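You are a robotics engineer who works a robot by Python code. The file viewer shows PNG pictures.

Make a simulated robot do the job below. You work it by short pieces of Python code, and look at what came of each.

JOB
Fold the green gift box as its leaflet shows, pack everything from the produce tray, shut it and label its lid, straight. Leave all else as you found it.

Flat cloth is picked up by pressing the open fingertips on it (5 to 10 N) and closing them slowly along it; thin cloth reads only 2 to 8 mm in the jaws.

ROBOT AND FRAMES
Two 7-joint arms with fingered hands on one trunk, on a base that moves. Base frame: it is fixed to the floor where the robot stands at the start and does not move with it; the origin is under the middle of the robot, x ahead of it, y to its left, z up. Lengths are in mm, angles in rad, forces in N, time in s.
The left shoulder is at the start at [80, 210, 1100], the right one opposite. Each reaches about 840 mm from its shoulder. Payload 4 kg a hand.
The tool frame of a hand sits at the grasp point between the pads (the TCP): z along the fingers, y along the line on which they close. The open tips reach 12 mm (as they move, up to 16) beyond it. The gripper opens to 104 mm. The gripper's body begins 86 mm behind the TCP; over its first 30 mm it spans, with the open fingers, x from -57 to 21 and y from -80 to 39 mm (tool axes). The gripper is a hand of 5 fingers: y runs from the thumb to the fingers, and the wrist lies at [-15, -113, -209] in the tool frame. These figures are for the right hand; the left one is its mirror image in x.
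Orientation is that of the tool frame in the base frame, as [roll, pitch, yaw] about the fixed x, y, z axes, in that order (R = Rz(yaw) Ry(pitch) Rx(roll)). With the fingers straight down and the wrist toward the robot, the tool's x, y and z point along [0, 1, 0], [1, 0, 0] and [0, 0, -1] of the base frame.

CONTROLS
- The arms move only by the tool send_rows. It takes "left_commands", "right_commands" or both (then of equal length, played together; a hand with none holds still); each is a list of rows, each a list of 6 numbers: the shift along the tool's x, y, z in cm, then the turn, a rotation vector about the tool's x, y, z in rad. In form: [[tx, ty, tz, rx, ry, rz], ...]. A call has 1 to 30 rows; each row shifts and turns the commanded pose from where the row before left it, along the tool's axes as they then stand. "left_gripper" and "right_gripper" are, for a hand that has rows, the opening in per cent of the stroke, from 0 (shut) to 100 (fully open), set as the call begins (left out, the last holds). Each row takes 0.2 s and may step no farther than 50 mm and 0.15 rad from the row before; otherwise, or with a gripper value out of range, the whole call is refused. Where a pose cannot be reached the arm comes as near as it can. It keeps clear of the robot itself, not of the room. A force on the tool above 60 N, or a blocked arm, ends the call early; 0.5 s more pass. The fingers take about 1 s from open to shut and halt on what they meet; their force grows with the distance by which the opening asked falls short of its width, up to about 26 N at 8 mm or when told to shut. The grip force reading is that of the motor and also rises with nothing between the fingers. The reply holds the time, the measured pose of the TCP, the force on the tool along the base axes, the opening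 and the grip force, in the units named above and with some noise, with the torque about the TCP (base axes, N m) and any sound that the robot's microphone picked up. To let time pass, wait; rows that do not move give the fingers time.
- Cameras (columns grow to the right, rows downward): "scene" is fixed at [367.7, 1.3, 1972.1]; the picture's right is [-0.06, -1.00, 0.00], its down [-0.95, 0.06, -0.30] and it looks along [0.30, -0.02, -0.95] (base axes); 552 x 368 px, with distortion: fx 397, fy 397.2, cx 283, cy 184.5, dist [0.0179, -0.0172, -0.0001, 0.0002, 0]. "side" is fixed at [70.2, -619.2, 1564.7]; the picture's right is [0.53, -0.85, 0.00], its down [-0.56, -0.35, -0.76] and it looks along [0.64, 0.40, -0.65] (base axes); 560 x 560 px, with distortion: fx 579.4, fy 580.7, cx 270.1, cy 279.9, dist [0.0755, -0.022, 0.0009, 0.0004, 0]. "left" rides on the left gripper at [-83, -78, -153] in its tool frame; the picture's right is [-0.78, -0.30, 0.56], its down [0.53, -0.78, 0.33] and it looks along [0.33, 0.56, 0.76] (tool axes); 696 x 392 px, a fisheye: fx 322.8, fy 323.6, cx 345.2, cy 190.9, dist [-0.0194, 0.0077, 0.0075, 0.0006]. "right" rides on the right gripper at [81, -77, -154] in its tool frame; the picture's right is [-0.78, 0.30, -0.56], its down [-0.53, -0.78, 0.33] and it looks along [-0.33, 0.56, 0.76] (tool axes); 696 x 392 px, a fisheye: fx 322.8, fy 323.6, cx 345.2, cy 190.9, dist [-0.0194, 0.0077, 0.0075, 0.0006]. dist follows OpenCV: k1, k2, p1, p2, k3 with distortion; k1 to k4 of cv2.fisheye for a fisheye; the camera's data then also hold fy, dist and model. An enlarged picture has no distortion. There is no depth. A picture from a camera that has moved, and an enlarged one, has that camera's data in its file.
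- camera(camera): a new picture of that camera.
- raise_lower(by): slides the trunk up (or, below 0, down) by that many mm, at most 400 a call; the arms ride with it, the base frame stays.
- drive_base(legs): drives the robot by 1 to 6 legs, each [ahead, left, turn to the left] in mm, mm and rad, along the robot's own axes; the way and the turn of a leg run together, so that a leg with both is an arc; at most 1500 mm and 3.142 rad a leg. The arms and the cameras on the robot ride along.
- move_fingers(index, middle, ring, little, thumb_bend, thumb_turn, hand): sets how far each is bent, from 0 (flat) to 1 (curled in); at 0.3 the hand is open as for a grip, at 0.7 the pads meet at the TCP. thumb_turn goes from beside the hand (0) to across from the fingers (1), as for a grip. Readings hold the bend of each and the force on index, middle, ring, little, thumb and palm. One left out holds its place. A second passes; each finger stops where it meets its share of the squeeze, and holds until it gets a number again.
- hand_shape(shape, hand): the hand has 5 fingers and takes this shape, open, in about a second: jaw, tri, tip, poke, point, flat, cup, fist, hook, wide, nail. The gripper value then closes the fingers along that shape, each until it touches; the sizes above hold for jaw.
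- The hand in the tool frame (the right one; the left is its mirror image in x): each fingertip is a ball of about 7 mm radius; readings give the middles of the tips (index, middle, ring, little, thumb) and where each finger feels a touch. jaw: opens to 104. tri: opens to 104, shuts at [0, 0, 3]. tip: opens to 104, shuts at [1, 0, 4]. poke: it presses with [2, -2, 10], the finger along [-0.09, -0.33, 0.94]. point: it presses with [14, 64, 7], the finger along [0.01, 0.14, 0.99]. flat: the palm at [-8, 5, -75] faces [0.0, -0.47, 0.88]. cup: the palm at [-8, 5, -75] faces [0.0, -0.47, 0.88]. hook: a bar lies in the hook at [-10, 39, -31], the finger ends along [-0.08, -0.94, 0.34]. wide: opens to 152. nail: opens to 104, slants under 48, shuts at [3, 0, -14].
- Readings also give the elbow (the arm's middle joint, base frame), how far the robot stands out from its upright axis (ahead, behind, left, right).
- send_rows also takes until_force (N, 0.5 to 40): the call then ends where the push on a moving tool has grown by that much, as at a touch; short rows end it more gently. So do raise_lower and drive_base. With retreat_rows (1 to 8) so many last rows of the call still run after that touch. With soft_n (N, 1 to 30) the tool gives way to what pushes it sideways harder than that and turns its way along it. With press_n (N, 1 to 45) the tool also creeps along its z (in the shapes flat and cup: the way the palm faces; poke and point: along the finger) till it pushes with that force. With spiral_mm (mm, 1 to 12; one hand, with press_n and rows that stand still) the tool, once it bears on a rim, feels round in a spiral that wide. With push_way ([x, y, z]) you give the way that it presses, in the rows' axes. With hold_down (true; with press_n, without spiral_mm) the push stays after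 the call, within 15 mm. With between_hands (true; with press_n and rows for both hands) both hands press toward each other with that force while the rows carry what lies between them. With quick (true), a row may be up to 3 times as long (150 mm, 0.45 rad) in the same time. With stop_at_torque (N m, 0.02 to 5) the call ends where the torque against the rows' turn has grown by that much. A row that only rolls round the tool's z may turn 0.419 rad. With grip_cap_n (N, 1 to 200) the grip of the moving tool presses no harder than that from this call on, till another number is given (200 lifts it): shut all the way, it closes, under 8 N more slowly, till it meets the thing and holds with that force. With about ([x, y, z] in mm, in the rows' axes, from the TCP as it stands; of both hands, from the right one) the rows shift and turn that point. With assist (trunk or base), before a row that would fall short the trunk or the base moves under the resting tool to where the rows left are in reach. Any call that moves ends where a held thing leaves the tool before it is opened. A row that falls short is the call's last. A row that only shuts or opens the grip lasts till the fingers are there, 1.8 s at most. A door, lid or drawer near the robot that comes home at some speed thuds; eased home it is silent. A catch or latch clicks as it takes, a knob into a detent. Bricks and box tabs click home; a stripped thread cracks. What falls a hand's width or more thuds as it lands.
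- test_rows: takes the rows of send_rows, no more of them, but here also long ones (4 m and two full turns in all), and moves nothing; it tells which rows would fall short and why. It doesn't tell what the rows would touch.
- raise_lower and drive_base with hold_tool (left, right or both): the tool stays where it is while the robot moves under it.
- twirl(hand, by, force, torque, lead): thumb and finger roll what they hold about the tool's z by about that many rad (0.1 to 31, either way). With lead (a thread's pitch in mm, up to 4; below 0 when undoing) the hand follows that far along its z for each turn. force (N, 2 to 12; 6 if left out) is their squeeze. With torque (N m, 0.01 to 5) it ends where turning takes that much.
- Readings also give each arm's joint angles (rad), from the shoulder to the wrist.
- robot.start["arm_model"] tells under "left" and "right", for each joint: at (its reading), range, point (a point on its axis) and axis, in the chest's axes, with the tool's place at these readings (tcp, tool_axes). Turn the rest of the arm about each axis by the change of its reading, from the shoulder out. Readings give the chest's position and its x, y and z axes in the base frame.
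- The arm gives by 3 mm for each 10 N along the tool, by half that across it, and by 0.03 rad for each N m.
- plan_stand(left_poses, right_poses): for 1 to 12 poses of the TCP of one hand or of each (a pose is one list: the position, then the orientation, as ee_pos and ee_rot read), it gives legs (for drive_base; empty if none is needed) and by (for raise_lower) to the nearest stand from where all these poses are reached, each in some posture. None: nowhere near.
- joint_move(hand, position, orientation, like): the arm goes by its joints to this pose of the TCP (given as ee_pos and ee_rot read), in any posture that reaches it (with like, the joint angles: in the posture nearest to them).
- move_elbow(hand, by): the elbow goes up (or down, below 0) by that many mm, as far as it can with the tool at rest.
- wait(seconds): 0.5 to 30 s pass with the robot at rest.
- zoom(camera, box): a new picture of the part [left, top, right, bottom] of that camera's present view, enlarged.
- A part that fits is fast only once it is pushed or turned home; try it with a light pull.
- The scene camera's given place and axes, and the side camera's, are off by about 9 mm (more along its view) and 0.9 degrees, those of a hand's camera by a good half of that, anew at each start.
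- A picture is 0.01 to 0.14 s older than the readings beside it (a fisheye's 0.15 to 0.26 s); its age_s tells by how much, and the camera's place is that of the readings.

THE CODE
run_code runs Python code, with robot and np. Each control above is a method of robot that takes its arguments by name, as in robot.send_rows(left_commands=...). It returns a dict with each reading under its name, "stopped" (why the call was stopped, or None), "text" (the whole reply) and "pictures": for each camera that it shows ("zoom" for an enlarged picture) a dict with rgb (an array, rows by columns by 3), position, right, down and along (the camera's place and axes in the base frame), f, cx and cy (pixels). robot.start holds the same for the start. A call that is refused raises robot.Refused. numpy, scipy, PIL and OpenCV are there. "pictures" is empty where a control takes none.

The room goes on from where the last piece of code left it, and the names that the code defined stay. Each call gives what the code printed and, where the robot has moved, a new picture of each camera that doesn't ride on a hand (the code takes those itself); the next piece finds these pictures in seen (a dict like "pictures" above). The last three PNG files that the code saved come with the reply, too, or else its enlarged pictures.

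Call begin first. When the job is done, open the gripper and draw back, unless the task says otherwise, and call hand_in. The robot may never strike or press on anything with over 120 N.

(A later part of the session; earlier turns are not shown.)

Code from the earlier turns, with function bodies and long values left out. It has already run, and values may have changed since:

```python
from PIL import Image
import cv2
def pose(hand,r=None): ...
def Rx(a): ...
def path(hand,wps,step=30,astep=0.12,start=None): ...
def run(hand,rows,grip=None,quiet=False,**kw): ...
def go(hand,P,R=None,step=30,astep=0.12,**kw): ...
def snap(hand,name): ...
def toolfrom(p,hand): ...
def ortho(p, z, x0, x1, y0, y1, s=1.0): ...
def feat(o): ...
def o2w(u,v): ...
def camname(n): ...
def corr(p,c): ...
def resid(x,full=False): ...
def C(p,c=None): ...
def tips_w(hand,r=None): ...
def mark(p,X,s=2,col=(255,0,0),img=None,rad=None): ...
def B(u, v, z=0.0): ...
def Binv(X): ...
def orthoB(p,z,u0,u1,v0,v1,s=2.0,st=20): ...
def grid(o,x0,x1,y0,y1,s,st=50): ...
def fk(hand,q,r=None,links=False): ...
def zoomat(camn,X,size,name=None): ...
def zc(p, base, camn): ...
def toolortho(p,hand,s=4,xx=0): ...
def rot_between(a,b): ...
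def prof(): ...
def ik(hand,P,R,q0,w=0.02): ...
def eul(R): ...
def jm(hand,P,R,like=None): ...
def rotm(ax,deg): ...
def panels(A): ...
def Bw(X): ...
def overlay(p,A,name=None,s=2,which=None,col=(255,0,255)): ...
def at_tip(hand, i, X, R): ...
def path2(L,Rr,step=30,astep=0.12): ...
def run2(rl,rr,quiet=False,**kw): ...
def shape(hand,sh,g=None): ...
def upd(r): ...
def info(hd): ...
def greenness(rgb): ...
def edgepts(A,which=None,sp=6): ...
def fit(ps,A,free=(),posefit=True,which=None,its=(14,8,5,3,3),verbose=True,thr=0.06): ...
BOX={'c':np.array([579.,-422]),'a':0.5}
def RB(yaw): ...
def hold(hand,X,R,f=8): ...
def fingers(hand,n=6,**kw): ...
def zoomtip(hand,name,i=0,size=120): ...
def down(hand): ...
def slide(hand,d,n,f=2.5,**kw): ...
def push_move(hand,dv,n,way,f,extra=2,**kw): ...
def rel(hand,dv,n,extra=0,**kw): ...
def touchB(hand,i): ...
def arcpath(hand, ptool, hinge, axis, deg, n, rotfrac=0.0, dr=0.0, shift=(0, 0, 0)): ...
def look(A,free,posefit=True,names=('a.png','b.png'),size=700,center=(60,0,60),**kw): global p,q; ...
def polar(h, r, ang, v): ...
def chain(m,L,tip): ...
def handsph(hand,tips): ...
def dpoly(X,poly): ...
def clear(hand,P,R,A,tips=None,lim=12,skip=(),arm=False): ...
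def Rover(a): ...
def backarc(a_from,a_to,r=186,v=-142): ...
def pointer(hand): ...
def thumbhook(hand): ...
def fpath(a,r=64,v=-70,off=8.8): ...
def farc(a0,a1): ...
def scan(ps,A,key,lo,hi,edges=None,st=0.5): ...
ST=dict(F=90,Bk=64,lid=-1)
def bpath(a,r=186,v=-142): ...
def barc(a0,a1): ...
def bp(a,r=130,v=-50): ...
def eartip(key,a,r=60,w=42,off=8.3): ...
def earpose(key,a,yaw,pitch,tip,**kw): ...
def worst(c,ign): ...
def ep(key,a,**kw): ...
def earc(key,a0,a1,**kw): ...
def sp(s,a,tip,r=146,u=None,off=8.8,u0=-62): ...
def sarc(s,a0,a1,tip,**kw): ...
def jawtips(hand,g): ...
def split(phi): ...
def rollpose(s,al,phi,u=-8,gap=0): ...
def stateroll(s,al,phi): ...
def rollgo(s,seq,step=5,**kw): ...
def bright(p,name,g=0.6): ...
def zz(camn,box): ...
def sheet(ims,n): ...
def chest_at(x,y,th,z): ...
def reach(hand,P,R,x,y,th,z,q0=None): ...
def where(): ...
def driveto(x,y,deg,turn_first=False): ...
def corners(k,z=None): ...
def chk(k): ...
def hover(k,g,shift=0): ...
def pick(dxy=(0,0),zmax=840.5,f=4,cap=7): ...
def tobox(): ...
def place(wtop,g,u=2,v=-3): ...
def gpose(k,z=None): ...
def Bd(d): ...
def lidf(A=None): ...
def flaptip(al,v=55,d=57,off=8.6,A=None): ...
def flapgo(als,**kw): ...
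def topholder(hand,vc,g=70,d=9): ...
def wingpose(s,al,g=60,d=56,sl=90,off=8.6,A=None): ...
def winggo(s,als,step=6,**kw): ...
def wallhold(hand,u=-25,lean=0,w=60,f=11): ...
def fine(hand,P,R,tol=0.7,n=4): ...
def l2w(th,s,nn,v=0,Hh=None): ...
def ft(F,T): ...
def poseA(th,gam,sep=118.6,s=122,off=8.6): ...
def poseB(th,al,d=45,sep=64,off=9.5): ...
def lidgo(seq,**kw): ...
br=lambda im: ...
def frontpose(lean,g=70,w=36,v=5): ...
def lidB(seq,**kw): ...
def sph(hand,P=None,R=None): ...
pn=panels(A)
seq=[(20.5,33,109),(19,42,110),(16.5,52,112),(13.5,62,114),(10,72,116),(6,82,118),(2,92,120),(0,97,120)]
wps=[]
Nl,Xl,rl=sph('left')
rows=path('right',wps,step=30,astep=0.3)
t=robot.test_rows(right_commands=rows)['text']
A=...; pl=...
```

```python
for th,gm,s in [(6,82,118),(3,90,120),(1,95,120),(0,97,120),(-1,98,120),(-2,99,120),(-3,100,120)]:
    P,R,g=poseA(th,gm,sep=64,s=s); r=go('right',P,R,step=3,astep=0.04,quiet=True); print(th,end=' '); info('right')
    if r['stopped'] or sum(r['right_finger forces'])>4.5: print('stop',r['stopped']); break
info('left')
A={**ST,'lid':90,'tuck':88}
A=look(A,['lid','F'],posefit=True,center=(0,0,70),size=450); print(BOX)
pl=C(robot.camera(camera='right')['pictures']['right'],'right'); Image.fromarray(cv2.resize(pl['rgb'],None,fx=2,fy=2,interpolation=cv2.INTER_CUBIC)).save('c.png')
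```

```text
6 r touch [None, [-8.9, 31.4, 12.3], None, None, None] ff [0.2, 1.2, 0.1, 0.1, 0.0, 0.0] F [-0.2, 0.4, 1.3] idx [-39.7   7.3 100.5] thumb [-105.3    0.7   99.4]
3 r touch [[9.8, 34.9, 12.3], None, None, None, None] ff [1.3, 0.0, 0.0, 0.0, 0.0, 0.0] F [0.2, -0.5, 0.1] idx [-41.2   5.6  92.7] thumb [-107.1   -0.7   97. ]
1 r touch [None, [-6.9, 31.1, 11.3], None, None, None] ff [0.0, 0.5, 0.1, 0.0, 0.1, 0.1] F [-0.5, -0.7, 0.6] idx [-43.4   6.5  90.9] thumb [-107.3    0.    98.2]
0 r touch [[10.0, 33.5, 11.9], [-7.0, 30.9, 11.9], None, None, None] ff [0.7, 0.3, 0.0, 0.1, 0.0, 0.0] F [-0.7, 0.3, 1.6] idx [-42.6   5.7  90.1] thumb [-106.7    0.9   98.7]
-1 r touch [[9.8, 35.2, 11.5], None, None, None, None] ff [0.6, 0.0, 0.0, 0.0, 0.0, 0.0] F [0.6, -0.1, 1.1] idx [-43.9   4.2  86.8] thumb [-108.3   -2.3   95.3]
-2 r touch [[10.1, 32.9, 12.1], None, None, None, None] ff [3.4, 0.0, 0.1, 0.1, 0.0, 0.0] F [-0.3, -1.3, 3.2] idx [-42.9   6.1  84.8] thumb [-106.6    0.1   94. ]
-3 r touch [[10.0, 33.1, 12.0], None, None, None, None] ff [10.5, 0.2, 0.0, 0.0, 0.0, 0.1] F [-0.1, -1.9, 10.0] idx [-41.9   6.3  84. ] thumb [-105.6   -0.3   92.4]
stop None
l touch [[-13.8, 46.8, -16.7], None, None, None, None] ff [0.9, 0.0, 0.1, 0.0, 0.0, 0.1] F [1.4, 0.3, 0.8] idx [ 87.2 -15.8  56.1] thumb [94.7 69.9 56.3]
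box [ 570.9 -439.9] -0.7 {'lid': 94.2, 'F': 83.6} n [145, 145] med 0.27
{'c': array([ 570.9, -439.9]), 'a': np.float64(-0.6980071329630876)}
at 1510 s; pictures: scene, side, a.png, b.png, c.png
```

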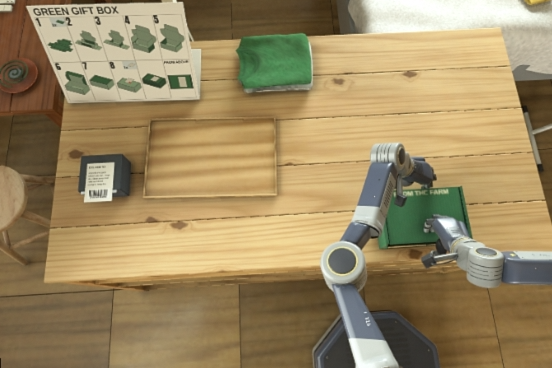

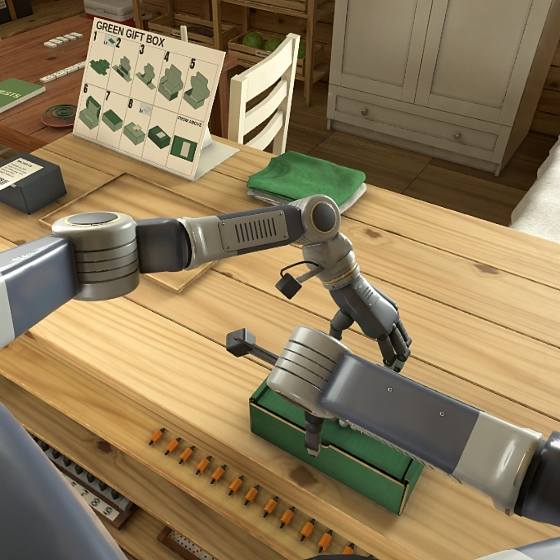

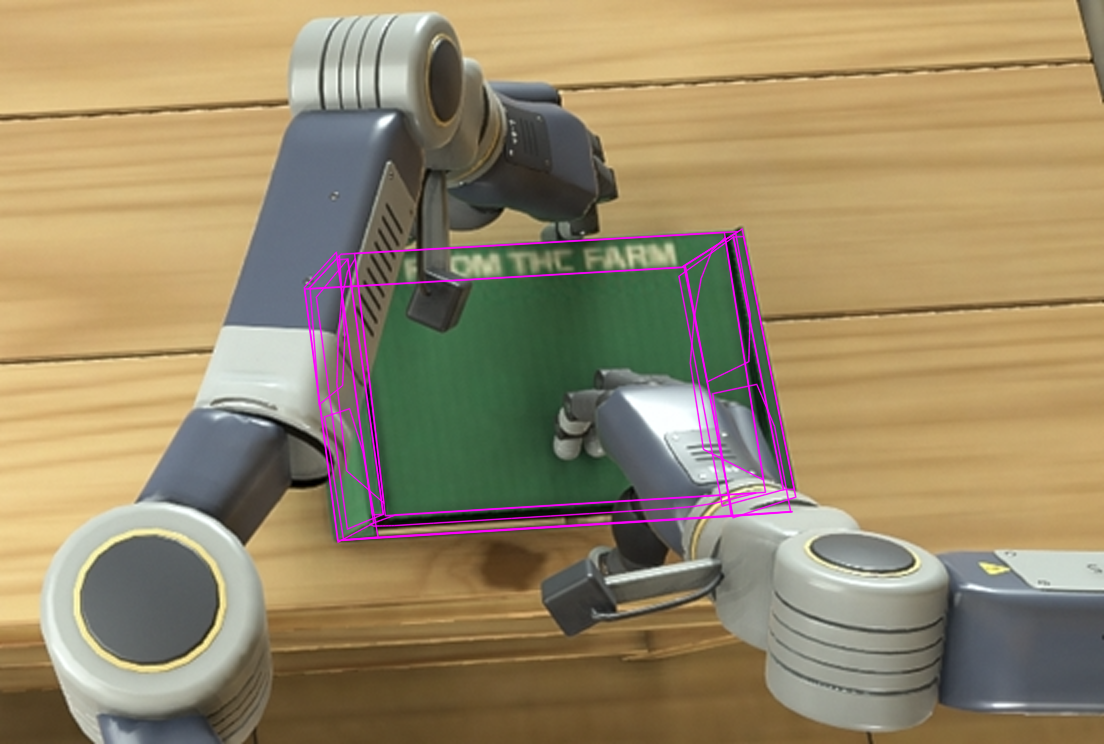

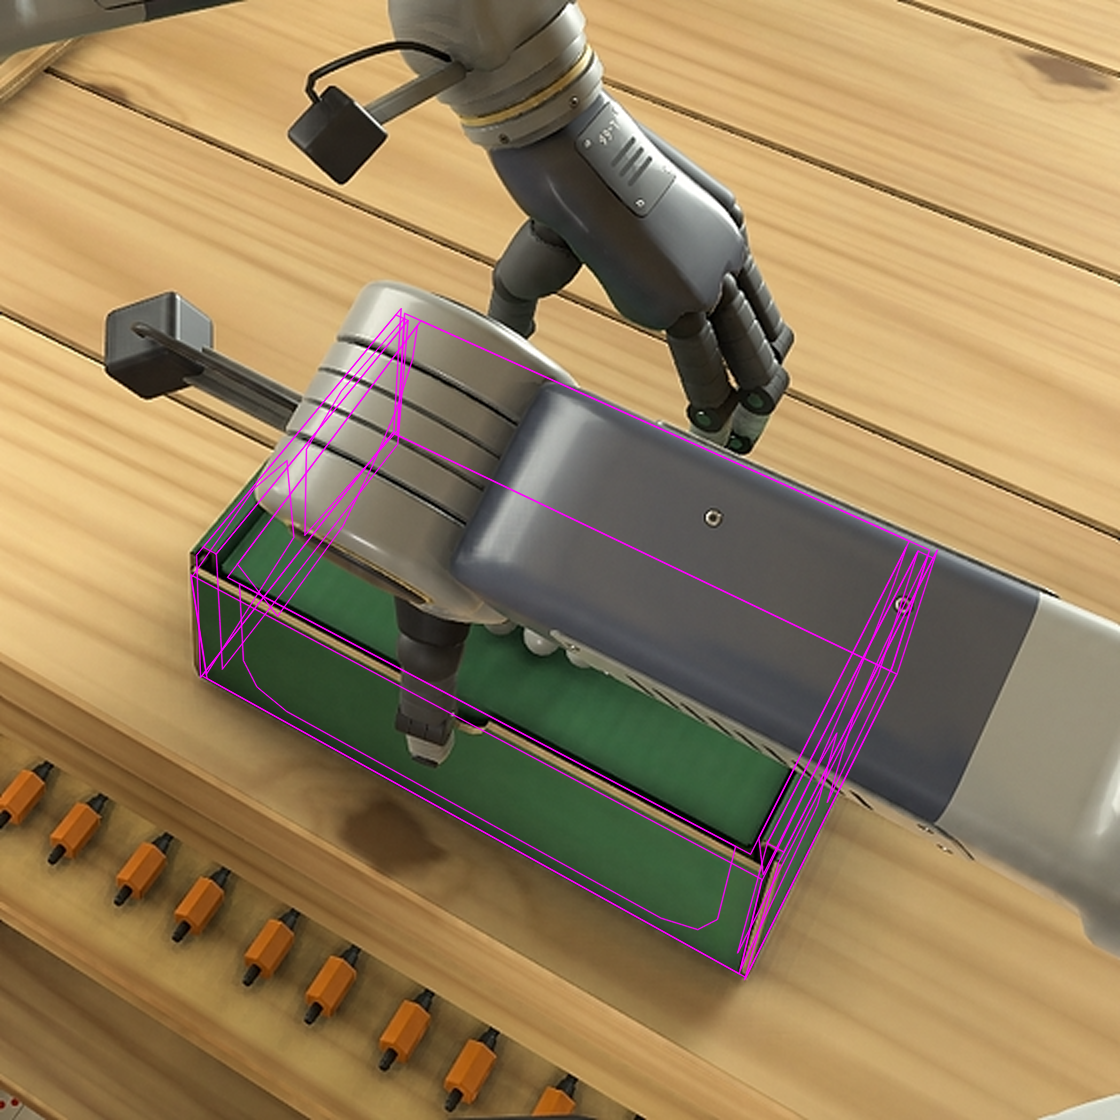

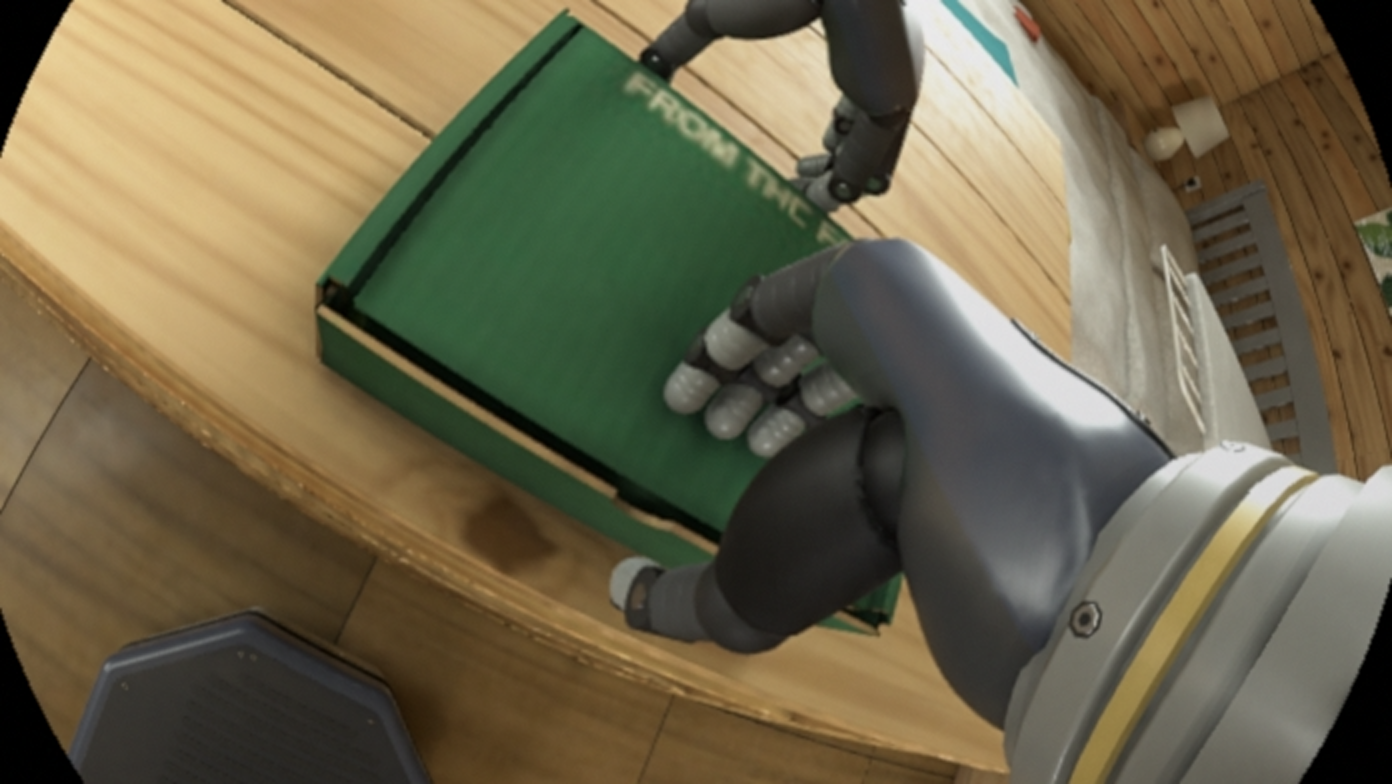

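```python
for k in range(5):
    r=rel('right',[0,0,3],2,extra=1); info('right'); 
    snd=[l for l in r['text'].split('\n') if 'ound' in l or 'click' in l]; print(snd)
r=rel('right',[0,0,30],3); 
r=rel('left',Bd([12,0,0]),3); info('left')
P,R=pose('right'); rows=path('right',[(P+np.array([30,-190,70]),R)],step=25); t=robot.test_rows(right_commands=rows)['text']; print(t[:200])
if t.startswith('every'): run('right',rows)
A={**ST,'lid':90,'tuck':88}
A=look(A,['lid','F'],posefit=True,center=(0,0,60),size=380); print(BOX)
p=zoomat('side',B(0,0,60),380,'c.png')
```

```text
r touch [[10.5, 32.6, 12.4], None, None, None, None] ff [6.1, 0.1, 0.1, 0.1, 0.1, 0.0] F [-0.8, -3.1, 6.2] idx [-41.8   5.   85. ] thumb [-106.5   -1.1   93.3]
[]
r touch None ff [0.0, 0.0, 0.0, 0.0, 0.1, 0.1] F [-0.9, 0.4, 1.0] idx [-42.8   8.7  86.5] thumb [-108.5    1.5   95.8]
[]
r touch None ff [0.0, 0.1, 0.0, 0.0, 0.1, 0.1] F [0.4, -0.5, 0.1] idx [-43.1   7.9  90.2] thumb [-107.5    2.    99.3]
[]
r touch None ff [0.1, 0.0, 0.0, 0.0, 0.0, 0.0] F [0.3, -0.2, 0.2] idx [-43.3   6.2  92.9] thumb [-107.7    0.3  102. ]
[]
r touch None ff [0.0, 0.1, 0.1, 0.0, 0.1, 0.1] F [0.1, 0.4, 0.0] idx [-43.2   6.6  95.7] thumb [-107.6    0.7  104.8]
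[]
l touch None ff [0.0, 0.0, 0.1, 0.0, 0.1, 0.0] F [-0.9, 0.2, 0.3] idx [ 98.5 -17.2  56.4] thumb [106.3  69.1  56.7]
every row is in reach
right fingertips at the last pose, as now bent (base frame): [[558.0, -622.0, 1015.0], [558.0, -639.0, 1015.0], [559.0, -655.0, 1018.0], [562.0, -670.0, 1031.0], [493.0, -627.0, 
r pos [526.6, -627.7, 1023.1] rot [-3.021, 0.0, 1.564] F [0.6, -0.1, 0.4] w 50.6 ff [0.0, 0.0, 0.1, 0.0, 0.0, 0.1]
box [ 571. -440.] -0.66 {'lid': 93.8, 'F': 89.0} n [157, 215] med 0.39
{'c': array([ 571., -440.]), 'a': np.float64(-0.657568500760447)}
at 1519 s; pictures: scene, side, a.png, b.png, c.png
```

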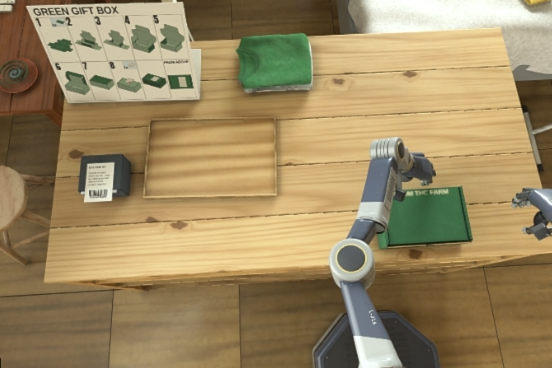

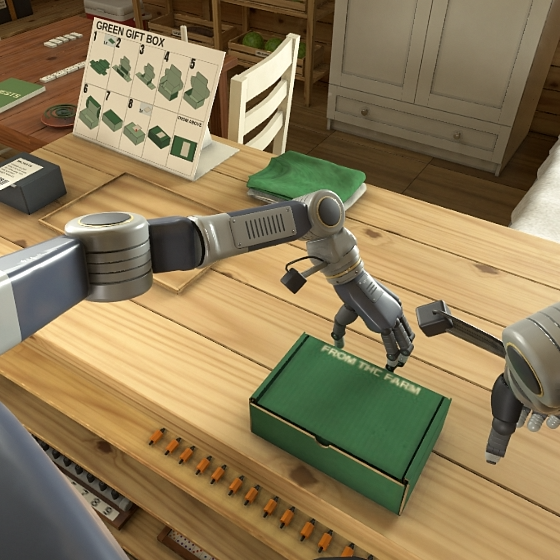

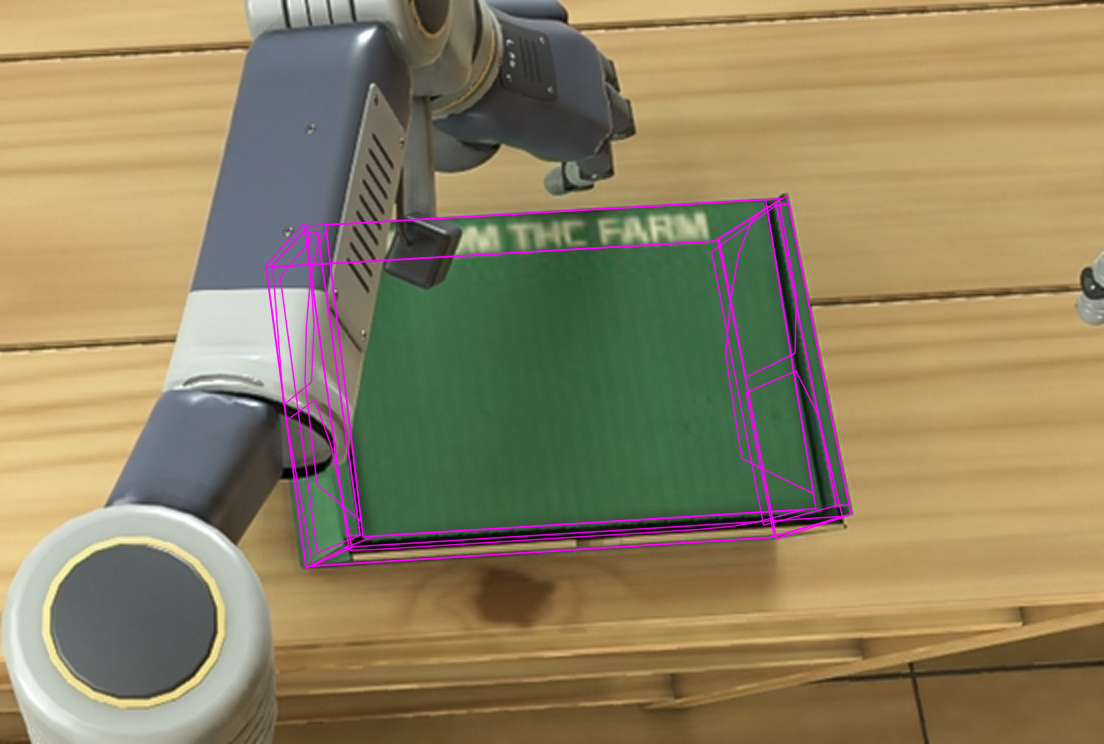

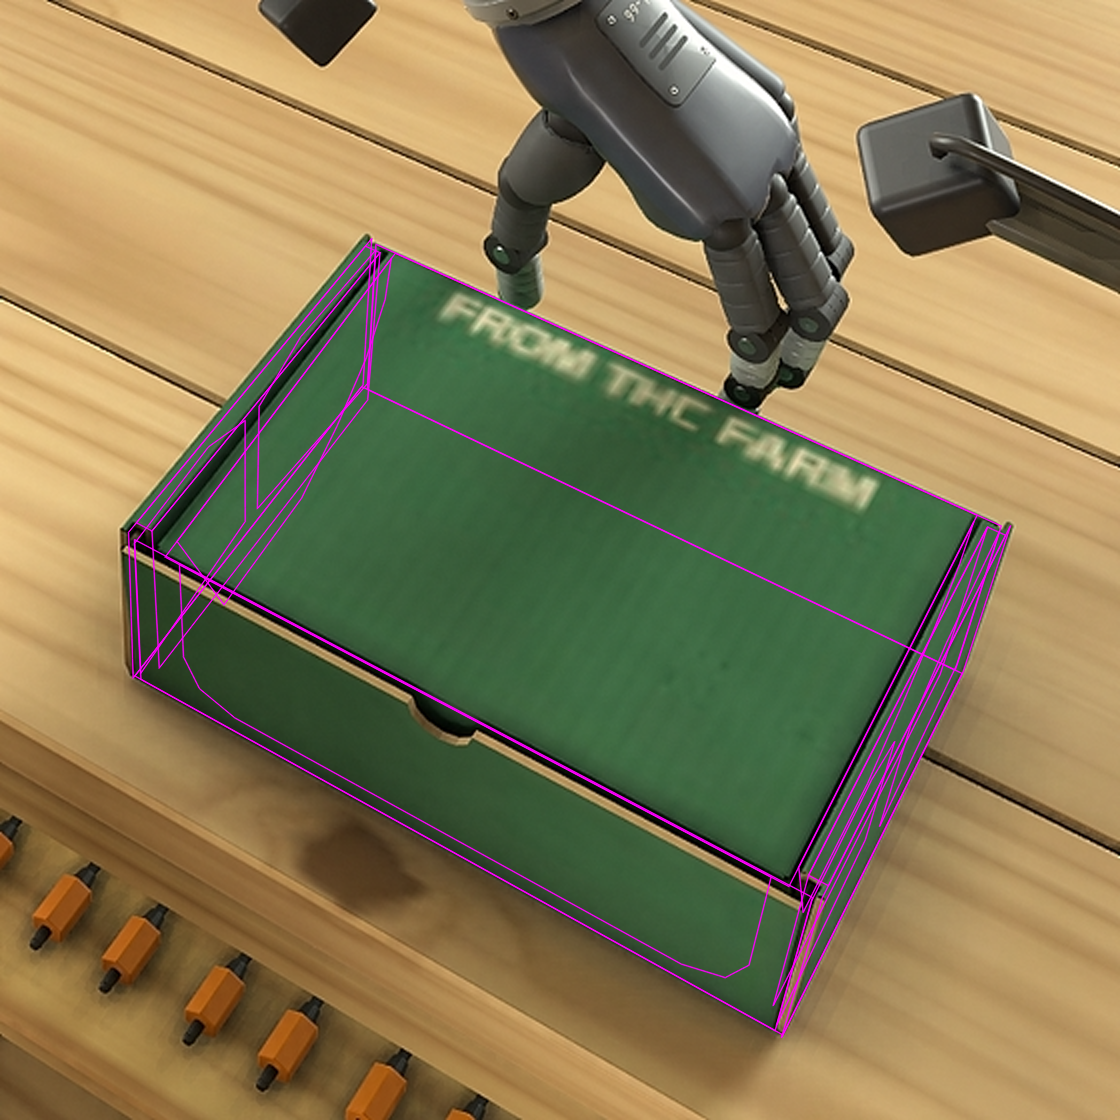

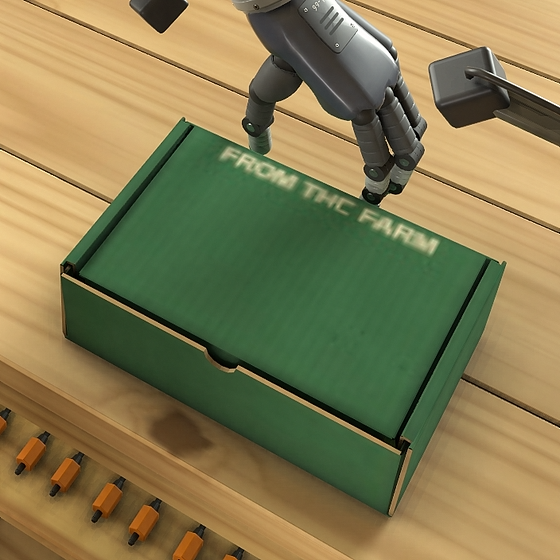

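```python
ST.update(lid=92,tuck=88)
z1=zoomat('side',B(-76,-110,45),130); z2=zoomat('side',B(-76,110,45),130); z3=zoomat('scene',B(-60,-90,60),200)
ims=[overlay(z,{**ST,'F':86},None,s=1,which=['F','sL','sR','lid']) for z in (z1,z2,z3)]
sheet(ims+[z1['rgb'],z2['rgb'],z3['rgb']],3) 
```

```text
at 1519 s; pictures: 1697_zoom.png, 1699_zoom.png, 1701_zoom.png
```

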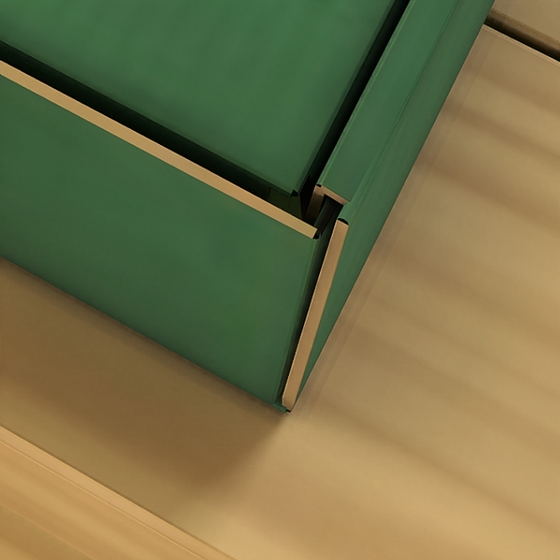

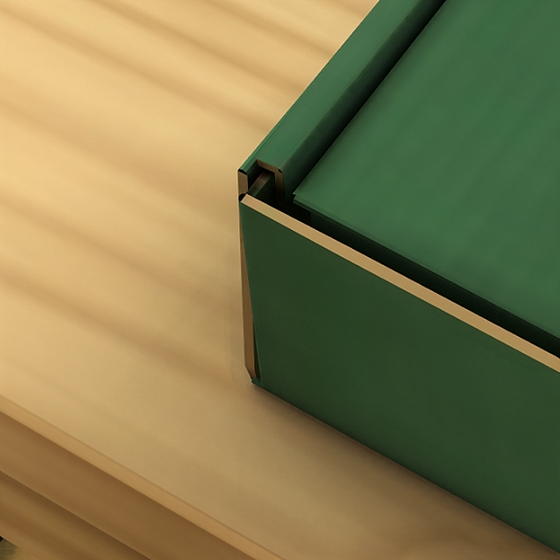

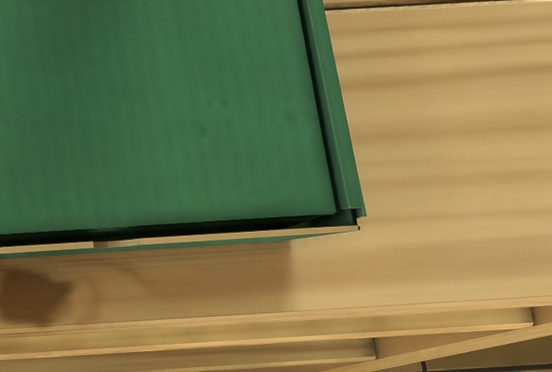

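```python
ST['F']=85.5
def nud(u,tilt=20,w=70,v=-20):
    t=np.radians(tilt); F=np.array([u,v,w]); T=F+64*np.array([-np.cos(t),0,-np.sin(t)]); return ft(F,T)[:2]
for u in (-105,-95,-91,-86):
    P,R=nud(u); print(u,np.round(P),clear('right',P,R,ST,lim=8,arm=True))
P,R=nud(-104); wps=[(P+np.array([0,-60,90]),R),(P,R)]
rows=path('right',wps,step=20,astep=0.08); t=robot.test_rows(right_commands=rows)['text']; print(t[:300])
P0,R0_=pose('right')
for a in np.linspace(0,1,6): print(clear('right',P0*(1-a)+a*wps[0][0],R,ST,lim=15),clear('right',wps[0][0]*(1-a)+a*P,R,ST,lim=15))
```

```text
-105 [ 435. -458.  882.] {'middle2-F': 6, 'middle3-F': 6}
-95 [ 445. -459.  882.] {'index2-F': 3, 'index3-F': 2, 'middle2-F': -1, 'middle3-F': -1, 'ring2-F': 5, 'ring3-F': 2}
-91 [ 449. -459.  882.] {'index2-F': 1, 'index3-F': -2, 'middle2-F': -1, 'middle3-F': -5, 'ring2-F': 3, 'ring3-F': -2, 'little3-F': 5, 'middle2-lid': 6, 'middle3-lid': 5, 'middle2-tuck': 6, 'middle3-tuck': 5}
-86 [ 454. -459.  882.] {'index2-F': -1, 'index3-F': -7, 'middle2-F': 1, 'middle3-F': -7, 'ring2-F': 3, 'ring3-F': -5, 'little3-F': 1, 'index2-lid': 7, 'index3-lid': 4, 'middle2-lid': 4, 'middle3-lid': 0, 'ring3-lid': 5, 'index2-tuck': 7, 'index3-tuck': 4, 'middle2-tuck': 4, 'middle3-tuck': 0, 'ring3-tuck': 5}
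every row is in reach
right fingertips at the last pose, as now bent (base frame): [[467.0, -452.0, 889.0], [467.0, -469.0, 889.0], [467.0, -485.0, 893.0], [464.0, -500.0, 905.0], [406.0, -457.0, 868.0]]
{} {}
{} {}
{} {}
{} {}
{} {'index3-F': 15, 'middle3-F': 14}
{} {'index2-F': 11, 'index3-F': 11, 'middle2-F': 5, 'middle3-F': 5, 'ring2-F': 11, 'ring3-F': 11}
at 1519 s; pictures: scene, side
```

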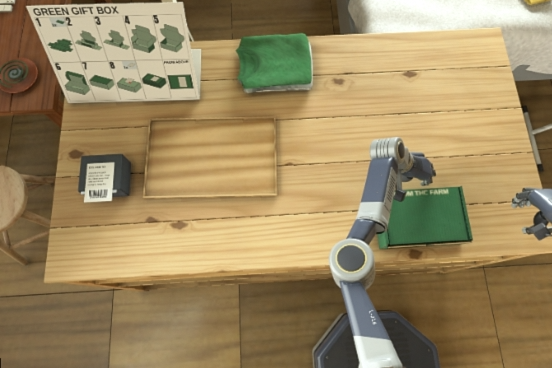

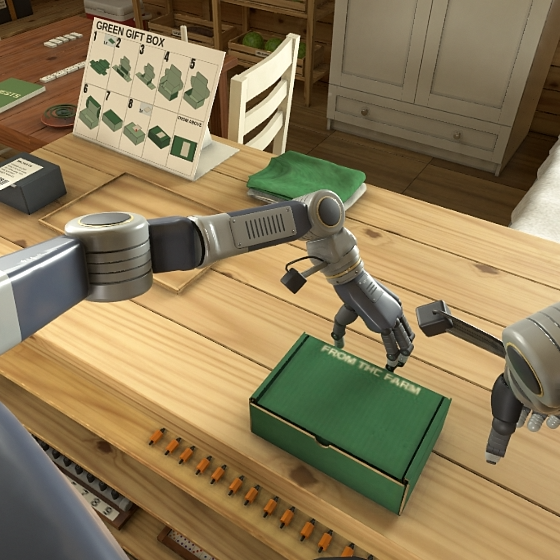

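```python
P,R=nud(-104,v=-10); wps=[(P+np.array([0,-60,90]),R),(P,R)]
rows=path('right',wps,step=20,astep=0.08); t=robot.test_rows(right_commands=rows)['text']; print(t[:60])
assert t.startswith('every')
run('right',rows,quiet=True); info('right')
r=rel('left',Bd([-11.5,0,0]),4,extra=1); info('left')
for k in range(14):
    r=rel('right',Bd([1.5 if k>2 else 2.5,0,0]),1,extra=1); info('right')
    if sum(r['right_finger forces'])>4: break
info('left')
z1=zoomat('side',B(-76,-110,45),130); z2=zoomat('side',B(-76,110,45),130); z3=zoomat('scene',B(-60,-90,60),200)
```

```text
every row is in reach
right fingertips at the last pose, as 
r touch None ff [0.0, 0.0, 0.0, 0.0, 0.0, 0.0] F [-0.4, 0.0, 0.7] idx [-101.    -3.1   68. ] thumb [-162.7   -8.8   47.3]
l touch None ff [0.1, 0.0, 0.0, 0.0, 0.0, 0.0] F [0.1, 0.7, 0.0] idx [ 88.5 -16.5  56. ] thumb [96.1 69.8 56.2]
r touch None ff [0.1, 0.0, 0.1, 0.1, 0.0, 0.0] F [-0.2, -0.4, 0.2] idx [-101.1   -2.4   68.5] thumb [-162.8   -8.1   47.8]
r touch [None, [-11.1, 49.1, -1.3], None, None, None] ff [0.1, 0.7, 0.1, 0.1, 0.0, 0.1] F [-0.2, 1.0, 0.9] idx [-98.   -2.6  68.4] thumb [-159.5   -8.2   47.6]
r touch [None, [-11.4, 48.0, -1.6], None, None, None] ff [0.1, 2.8, 0.0, 0.1, 0.0, 0.0] F [-2.0, 1.1, 1.5] idx [-98.2  -3.7  69. ] thumb [-159.7   -9.5   48.2]
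r touch [None, [-12.3, 48.0, 0.5], None, None, None] ff [0.0, 2.6, 0.0, 0.1, 0.1, 0.0] F [-2.6, 1.7, 0.3] idx [-94.9  -6.1  70.4] thumb [-156.5  -11.8   49.6]
r touch [None, [-11.9, 47.2, 0.4], None, None, None] ff [0.1, 2.7, 0.0, 0.0, 0.1, 0.1] F [-2.2, 0.3, 0.8] idx [-91.9  -4.   70. ] thumb [-153.5   -9.5   49.2]
r touch [None, [-11.2, 45.9, 0.4], None, None, None] ff [0.0, 2.4, 0.1, 0.0, 0.0, 0.0] F [-1.5, -0.5, 0.9] idx [-90.6  -3.6  70.4] thumb [-152.1   -9.1   49.4]
r touch [None, [-11.3, 46.2, 0.2], None, None, None] ff [0.0, 2.2, 0.0, 0.0, 0.0, 0.0] F [-2.3, -1.3, 0.7] idx [-90.   -3.1  70.8] thumb [-151.5   -8.6   49.8]
r touch [None, [-10.9, 46.5, -0.3], None, None, None] ff [0.1, 2.7, 0.1, 0.0, 0.0, 0.0] F [-2.3, 0.2, 1.7] idx [-88.9  -3.6  70.8] thumb [-150.4   -9.2   49.8]
r touch [None, [-10.9, 45.6, 0.3], None, None, None] ff [0.0, 4.5, 0.0, 0.0, 0.1, 0.1] F [-2.9, 0.3, 2.3] idx [-88.6  -3.1  71. ] thumb [-150.    -8.8   49.8]
l touch [[-13.8, 45.4, -15.5], None, None, None, None] ff [0.9, 0.0, 0.0, 0.0, 0.0, 0.0] F [1.6, -0.5, 1.3] idx [ 85.9 -17.3  55.3] thumb [94.6 69.7 57.2]
at 1530 s; pictures: scene, side, 1717_zoom.png, 1719_zoom.png, 1721_zoom.png
```

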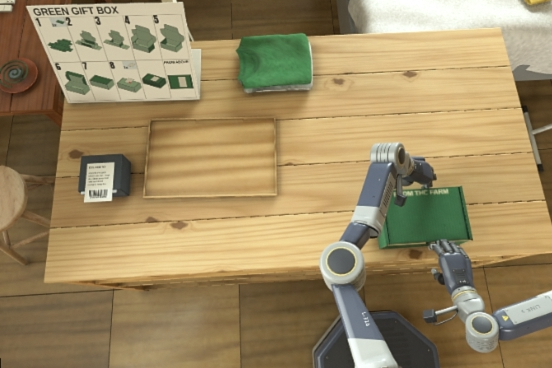

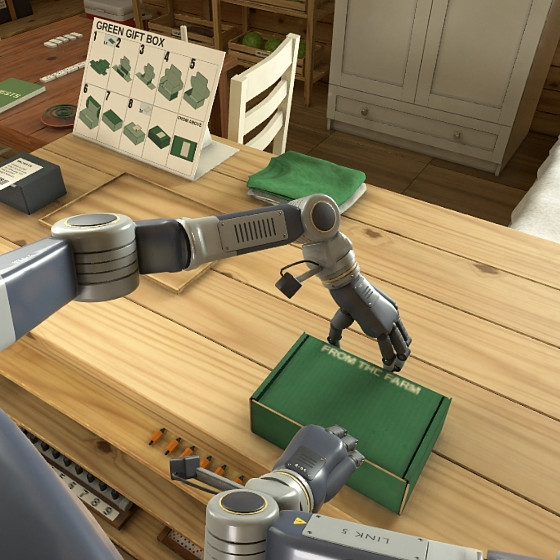

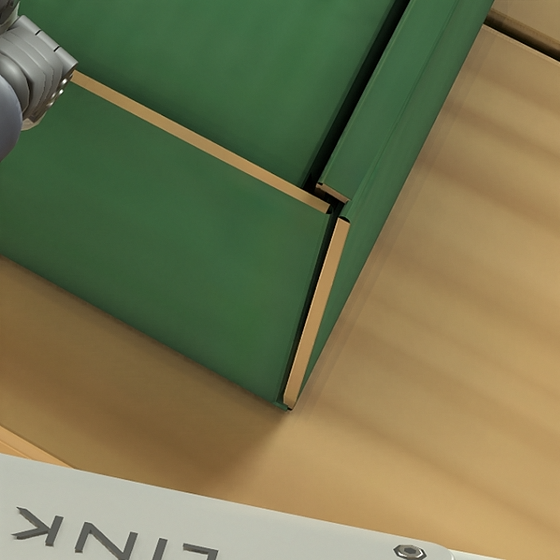

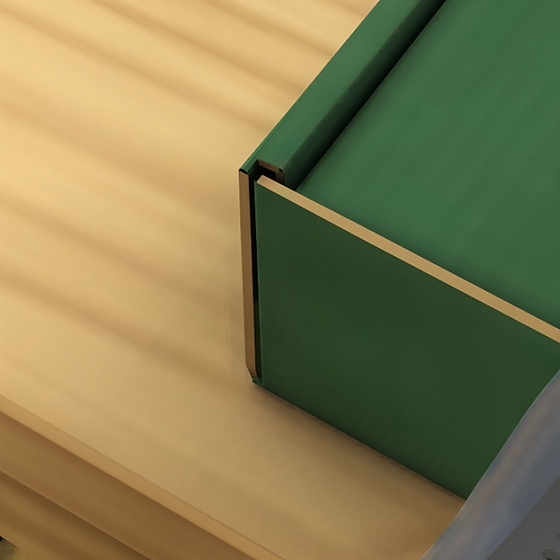

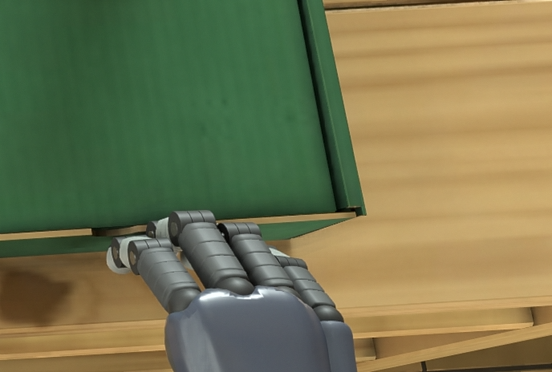

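```python
upd(robot.wait(seconds=8)); info('right')
for k in range(7):
    r=rel('right',Bd([-2,0,0]),1,extra=1); info('right')
rel('right',Bd([-6,0,0]),1)
r=rel('left',Bd([15,0,0]),3); 
P,R=pose('right'); rows=path('right',[(P+np.array([0,-60,90]),R),(np.array([526,-650,1030.]),RB(0))],step=25,astep=0.08); t=robot.test_rows(right_commands=rows)['text']; print(t[:60])
if t.startswith('every'): run('right',rows)
z1=zoomat('side',B(-76,-110,45),130); z2=zoomat('side',B(-76,110,45),130); z3=zoomat('scene',B(-60,-90,60),200)
```

```text
r touch [None, [-11.5, 47.7, 0.7], None, None, None] ff [0.0, 4.2, 0.0, 0.1, 0.1, 0.0] F [-4.3, 0.5, 2.6] idx [-88.4  -2.5  70.6] thumb [-149.9   -8.3   49.4]
r touch [None, [-11.2, 48.1, 0.0], None, None, None] ff [0.0, 2.1, 0.0, 0.0, 0.1, 0.0] F [-2.2, 0.8, 1.0] idx [-90.1  -3.8  70. ] thumb [-151.6   -9.5   49. ]
r touch [None, [-10.8, 49.1, -1.1], None, None, None] ff [0.0, 0.6, 0.0, 0.0, 0.0, 0.0] F [-0.5, -0.2, 0.0] idx [-90.5  -5.9  69.9] thumb [-152.1  -11.6   49.1]
r touch None ff [0.0, 0.0, 0.0, 0.0, 0.0, 0.1] F [-0.1, -0.8, -0.4] idx [-92.9  -3.7  69.4] thumb [-154.5   -9.4   48.6]
r touch None ff [0.1, 0.0, 0.1, 0.0, 0.0, 0.0] F [0.2, -0.3, 0.5] idx [-95.3  -3.9  69.5] thumb [-156.9   -9.5   48.7]
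r touch None ff [0.0, 0.1, 0.0, 0.0, 0.1, 0.1] F [-0.6, -0.4, 0.0] idx [-97.6  -4.   68.8] thumb [-159.2   -9.6   48. ]
r touch None ff [0.1, 0.0, 0.0, 0.0, 0.0, 0.0] F [0.0, 0.7, -0.4] idx [-99.6  -3.   68. ] thumb [-161.1   -8.7   47.2]
r touch None ff [0.0, 0.0, 0.1, 0.1, 0.0, 0.0] F [-0.4, -0.2, 0.4] idx [-102.2   -2.4   69. ] thumb [-163.7   -8.    48.2]
every row is in reach
right fingertips at the last pose, as 
r pos [525.1, -650.7, 1027.3] rot [3.133, -0.004, 1.561] F [-0.3, -0.6, 0.1] w 50.7 ff [0.1, 0.0, 0.1, 0.0, 0.0, 0.0]
at 1548 s; pictures: scene, side, 1736_zoom.png, 1738_zoom.png, 1740_zoom.png
```

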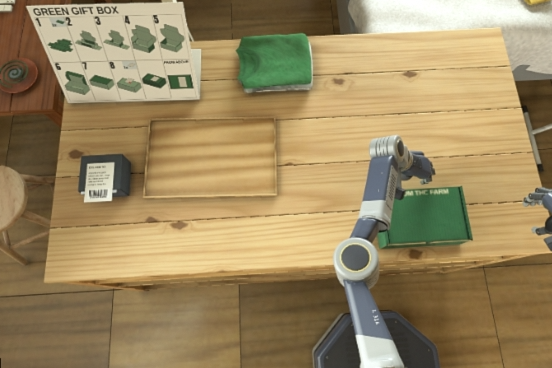

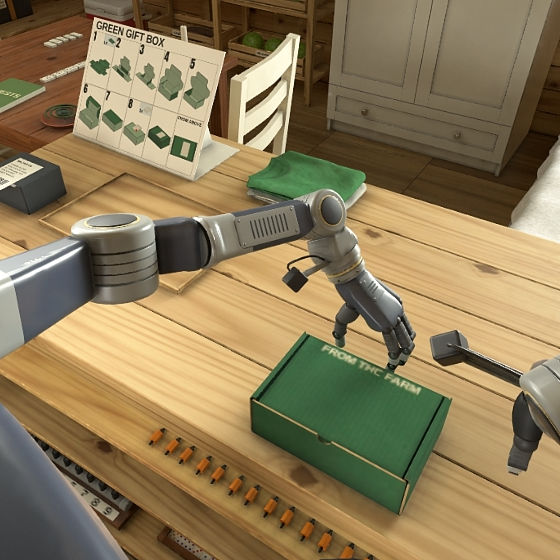

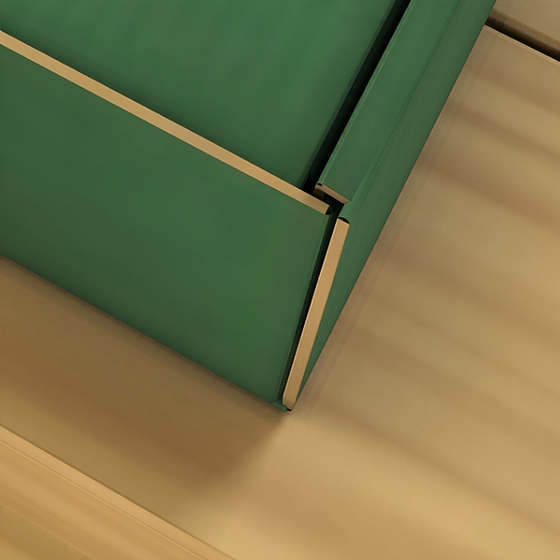

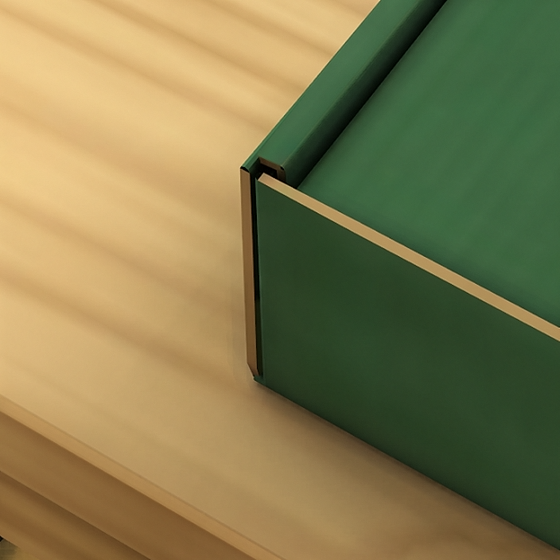

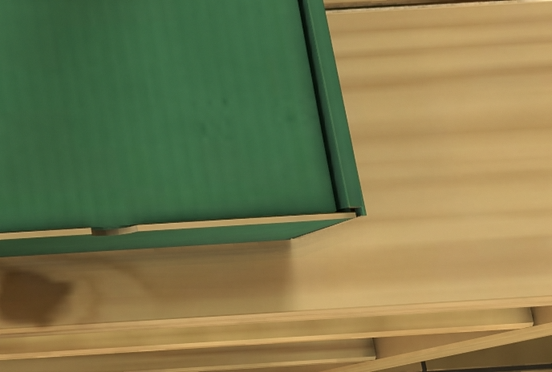

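```python
ST.update(F=90.5)
z1=zz('side',[110,95,210,185]); z2=zz('scene',[110,55,205,105]); z3=zz('scene',[65,145,145,210]); z4=zz('side',[0,140,90,230])
Image.fromarray(cv2.resize(z1['rgb'],None,fx=1.8,fy=1.8,interpolation=cv2.INTER_CUBIC)).save('a.png')
Image.fromarray(cv2.resize(z2['rgb'],None,fx=2,fy=2,interpolation=cv2.INTER_CUBIC)).save('b.png')
Image.fromarray(cv2.resize(sheet([z3['rgb'],z4['rgb']],2),None,fx=1.5,fy=1.5,interpolation=cv2.INTER_CUBIC)).save('c.png')
print(z3['rgb'].shape,z4['rgb'].shape)
```

```text
(372, 552, 3) (560, 560, 3)
at 1548 s; pictures: a.png, b.png, c.png
```

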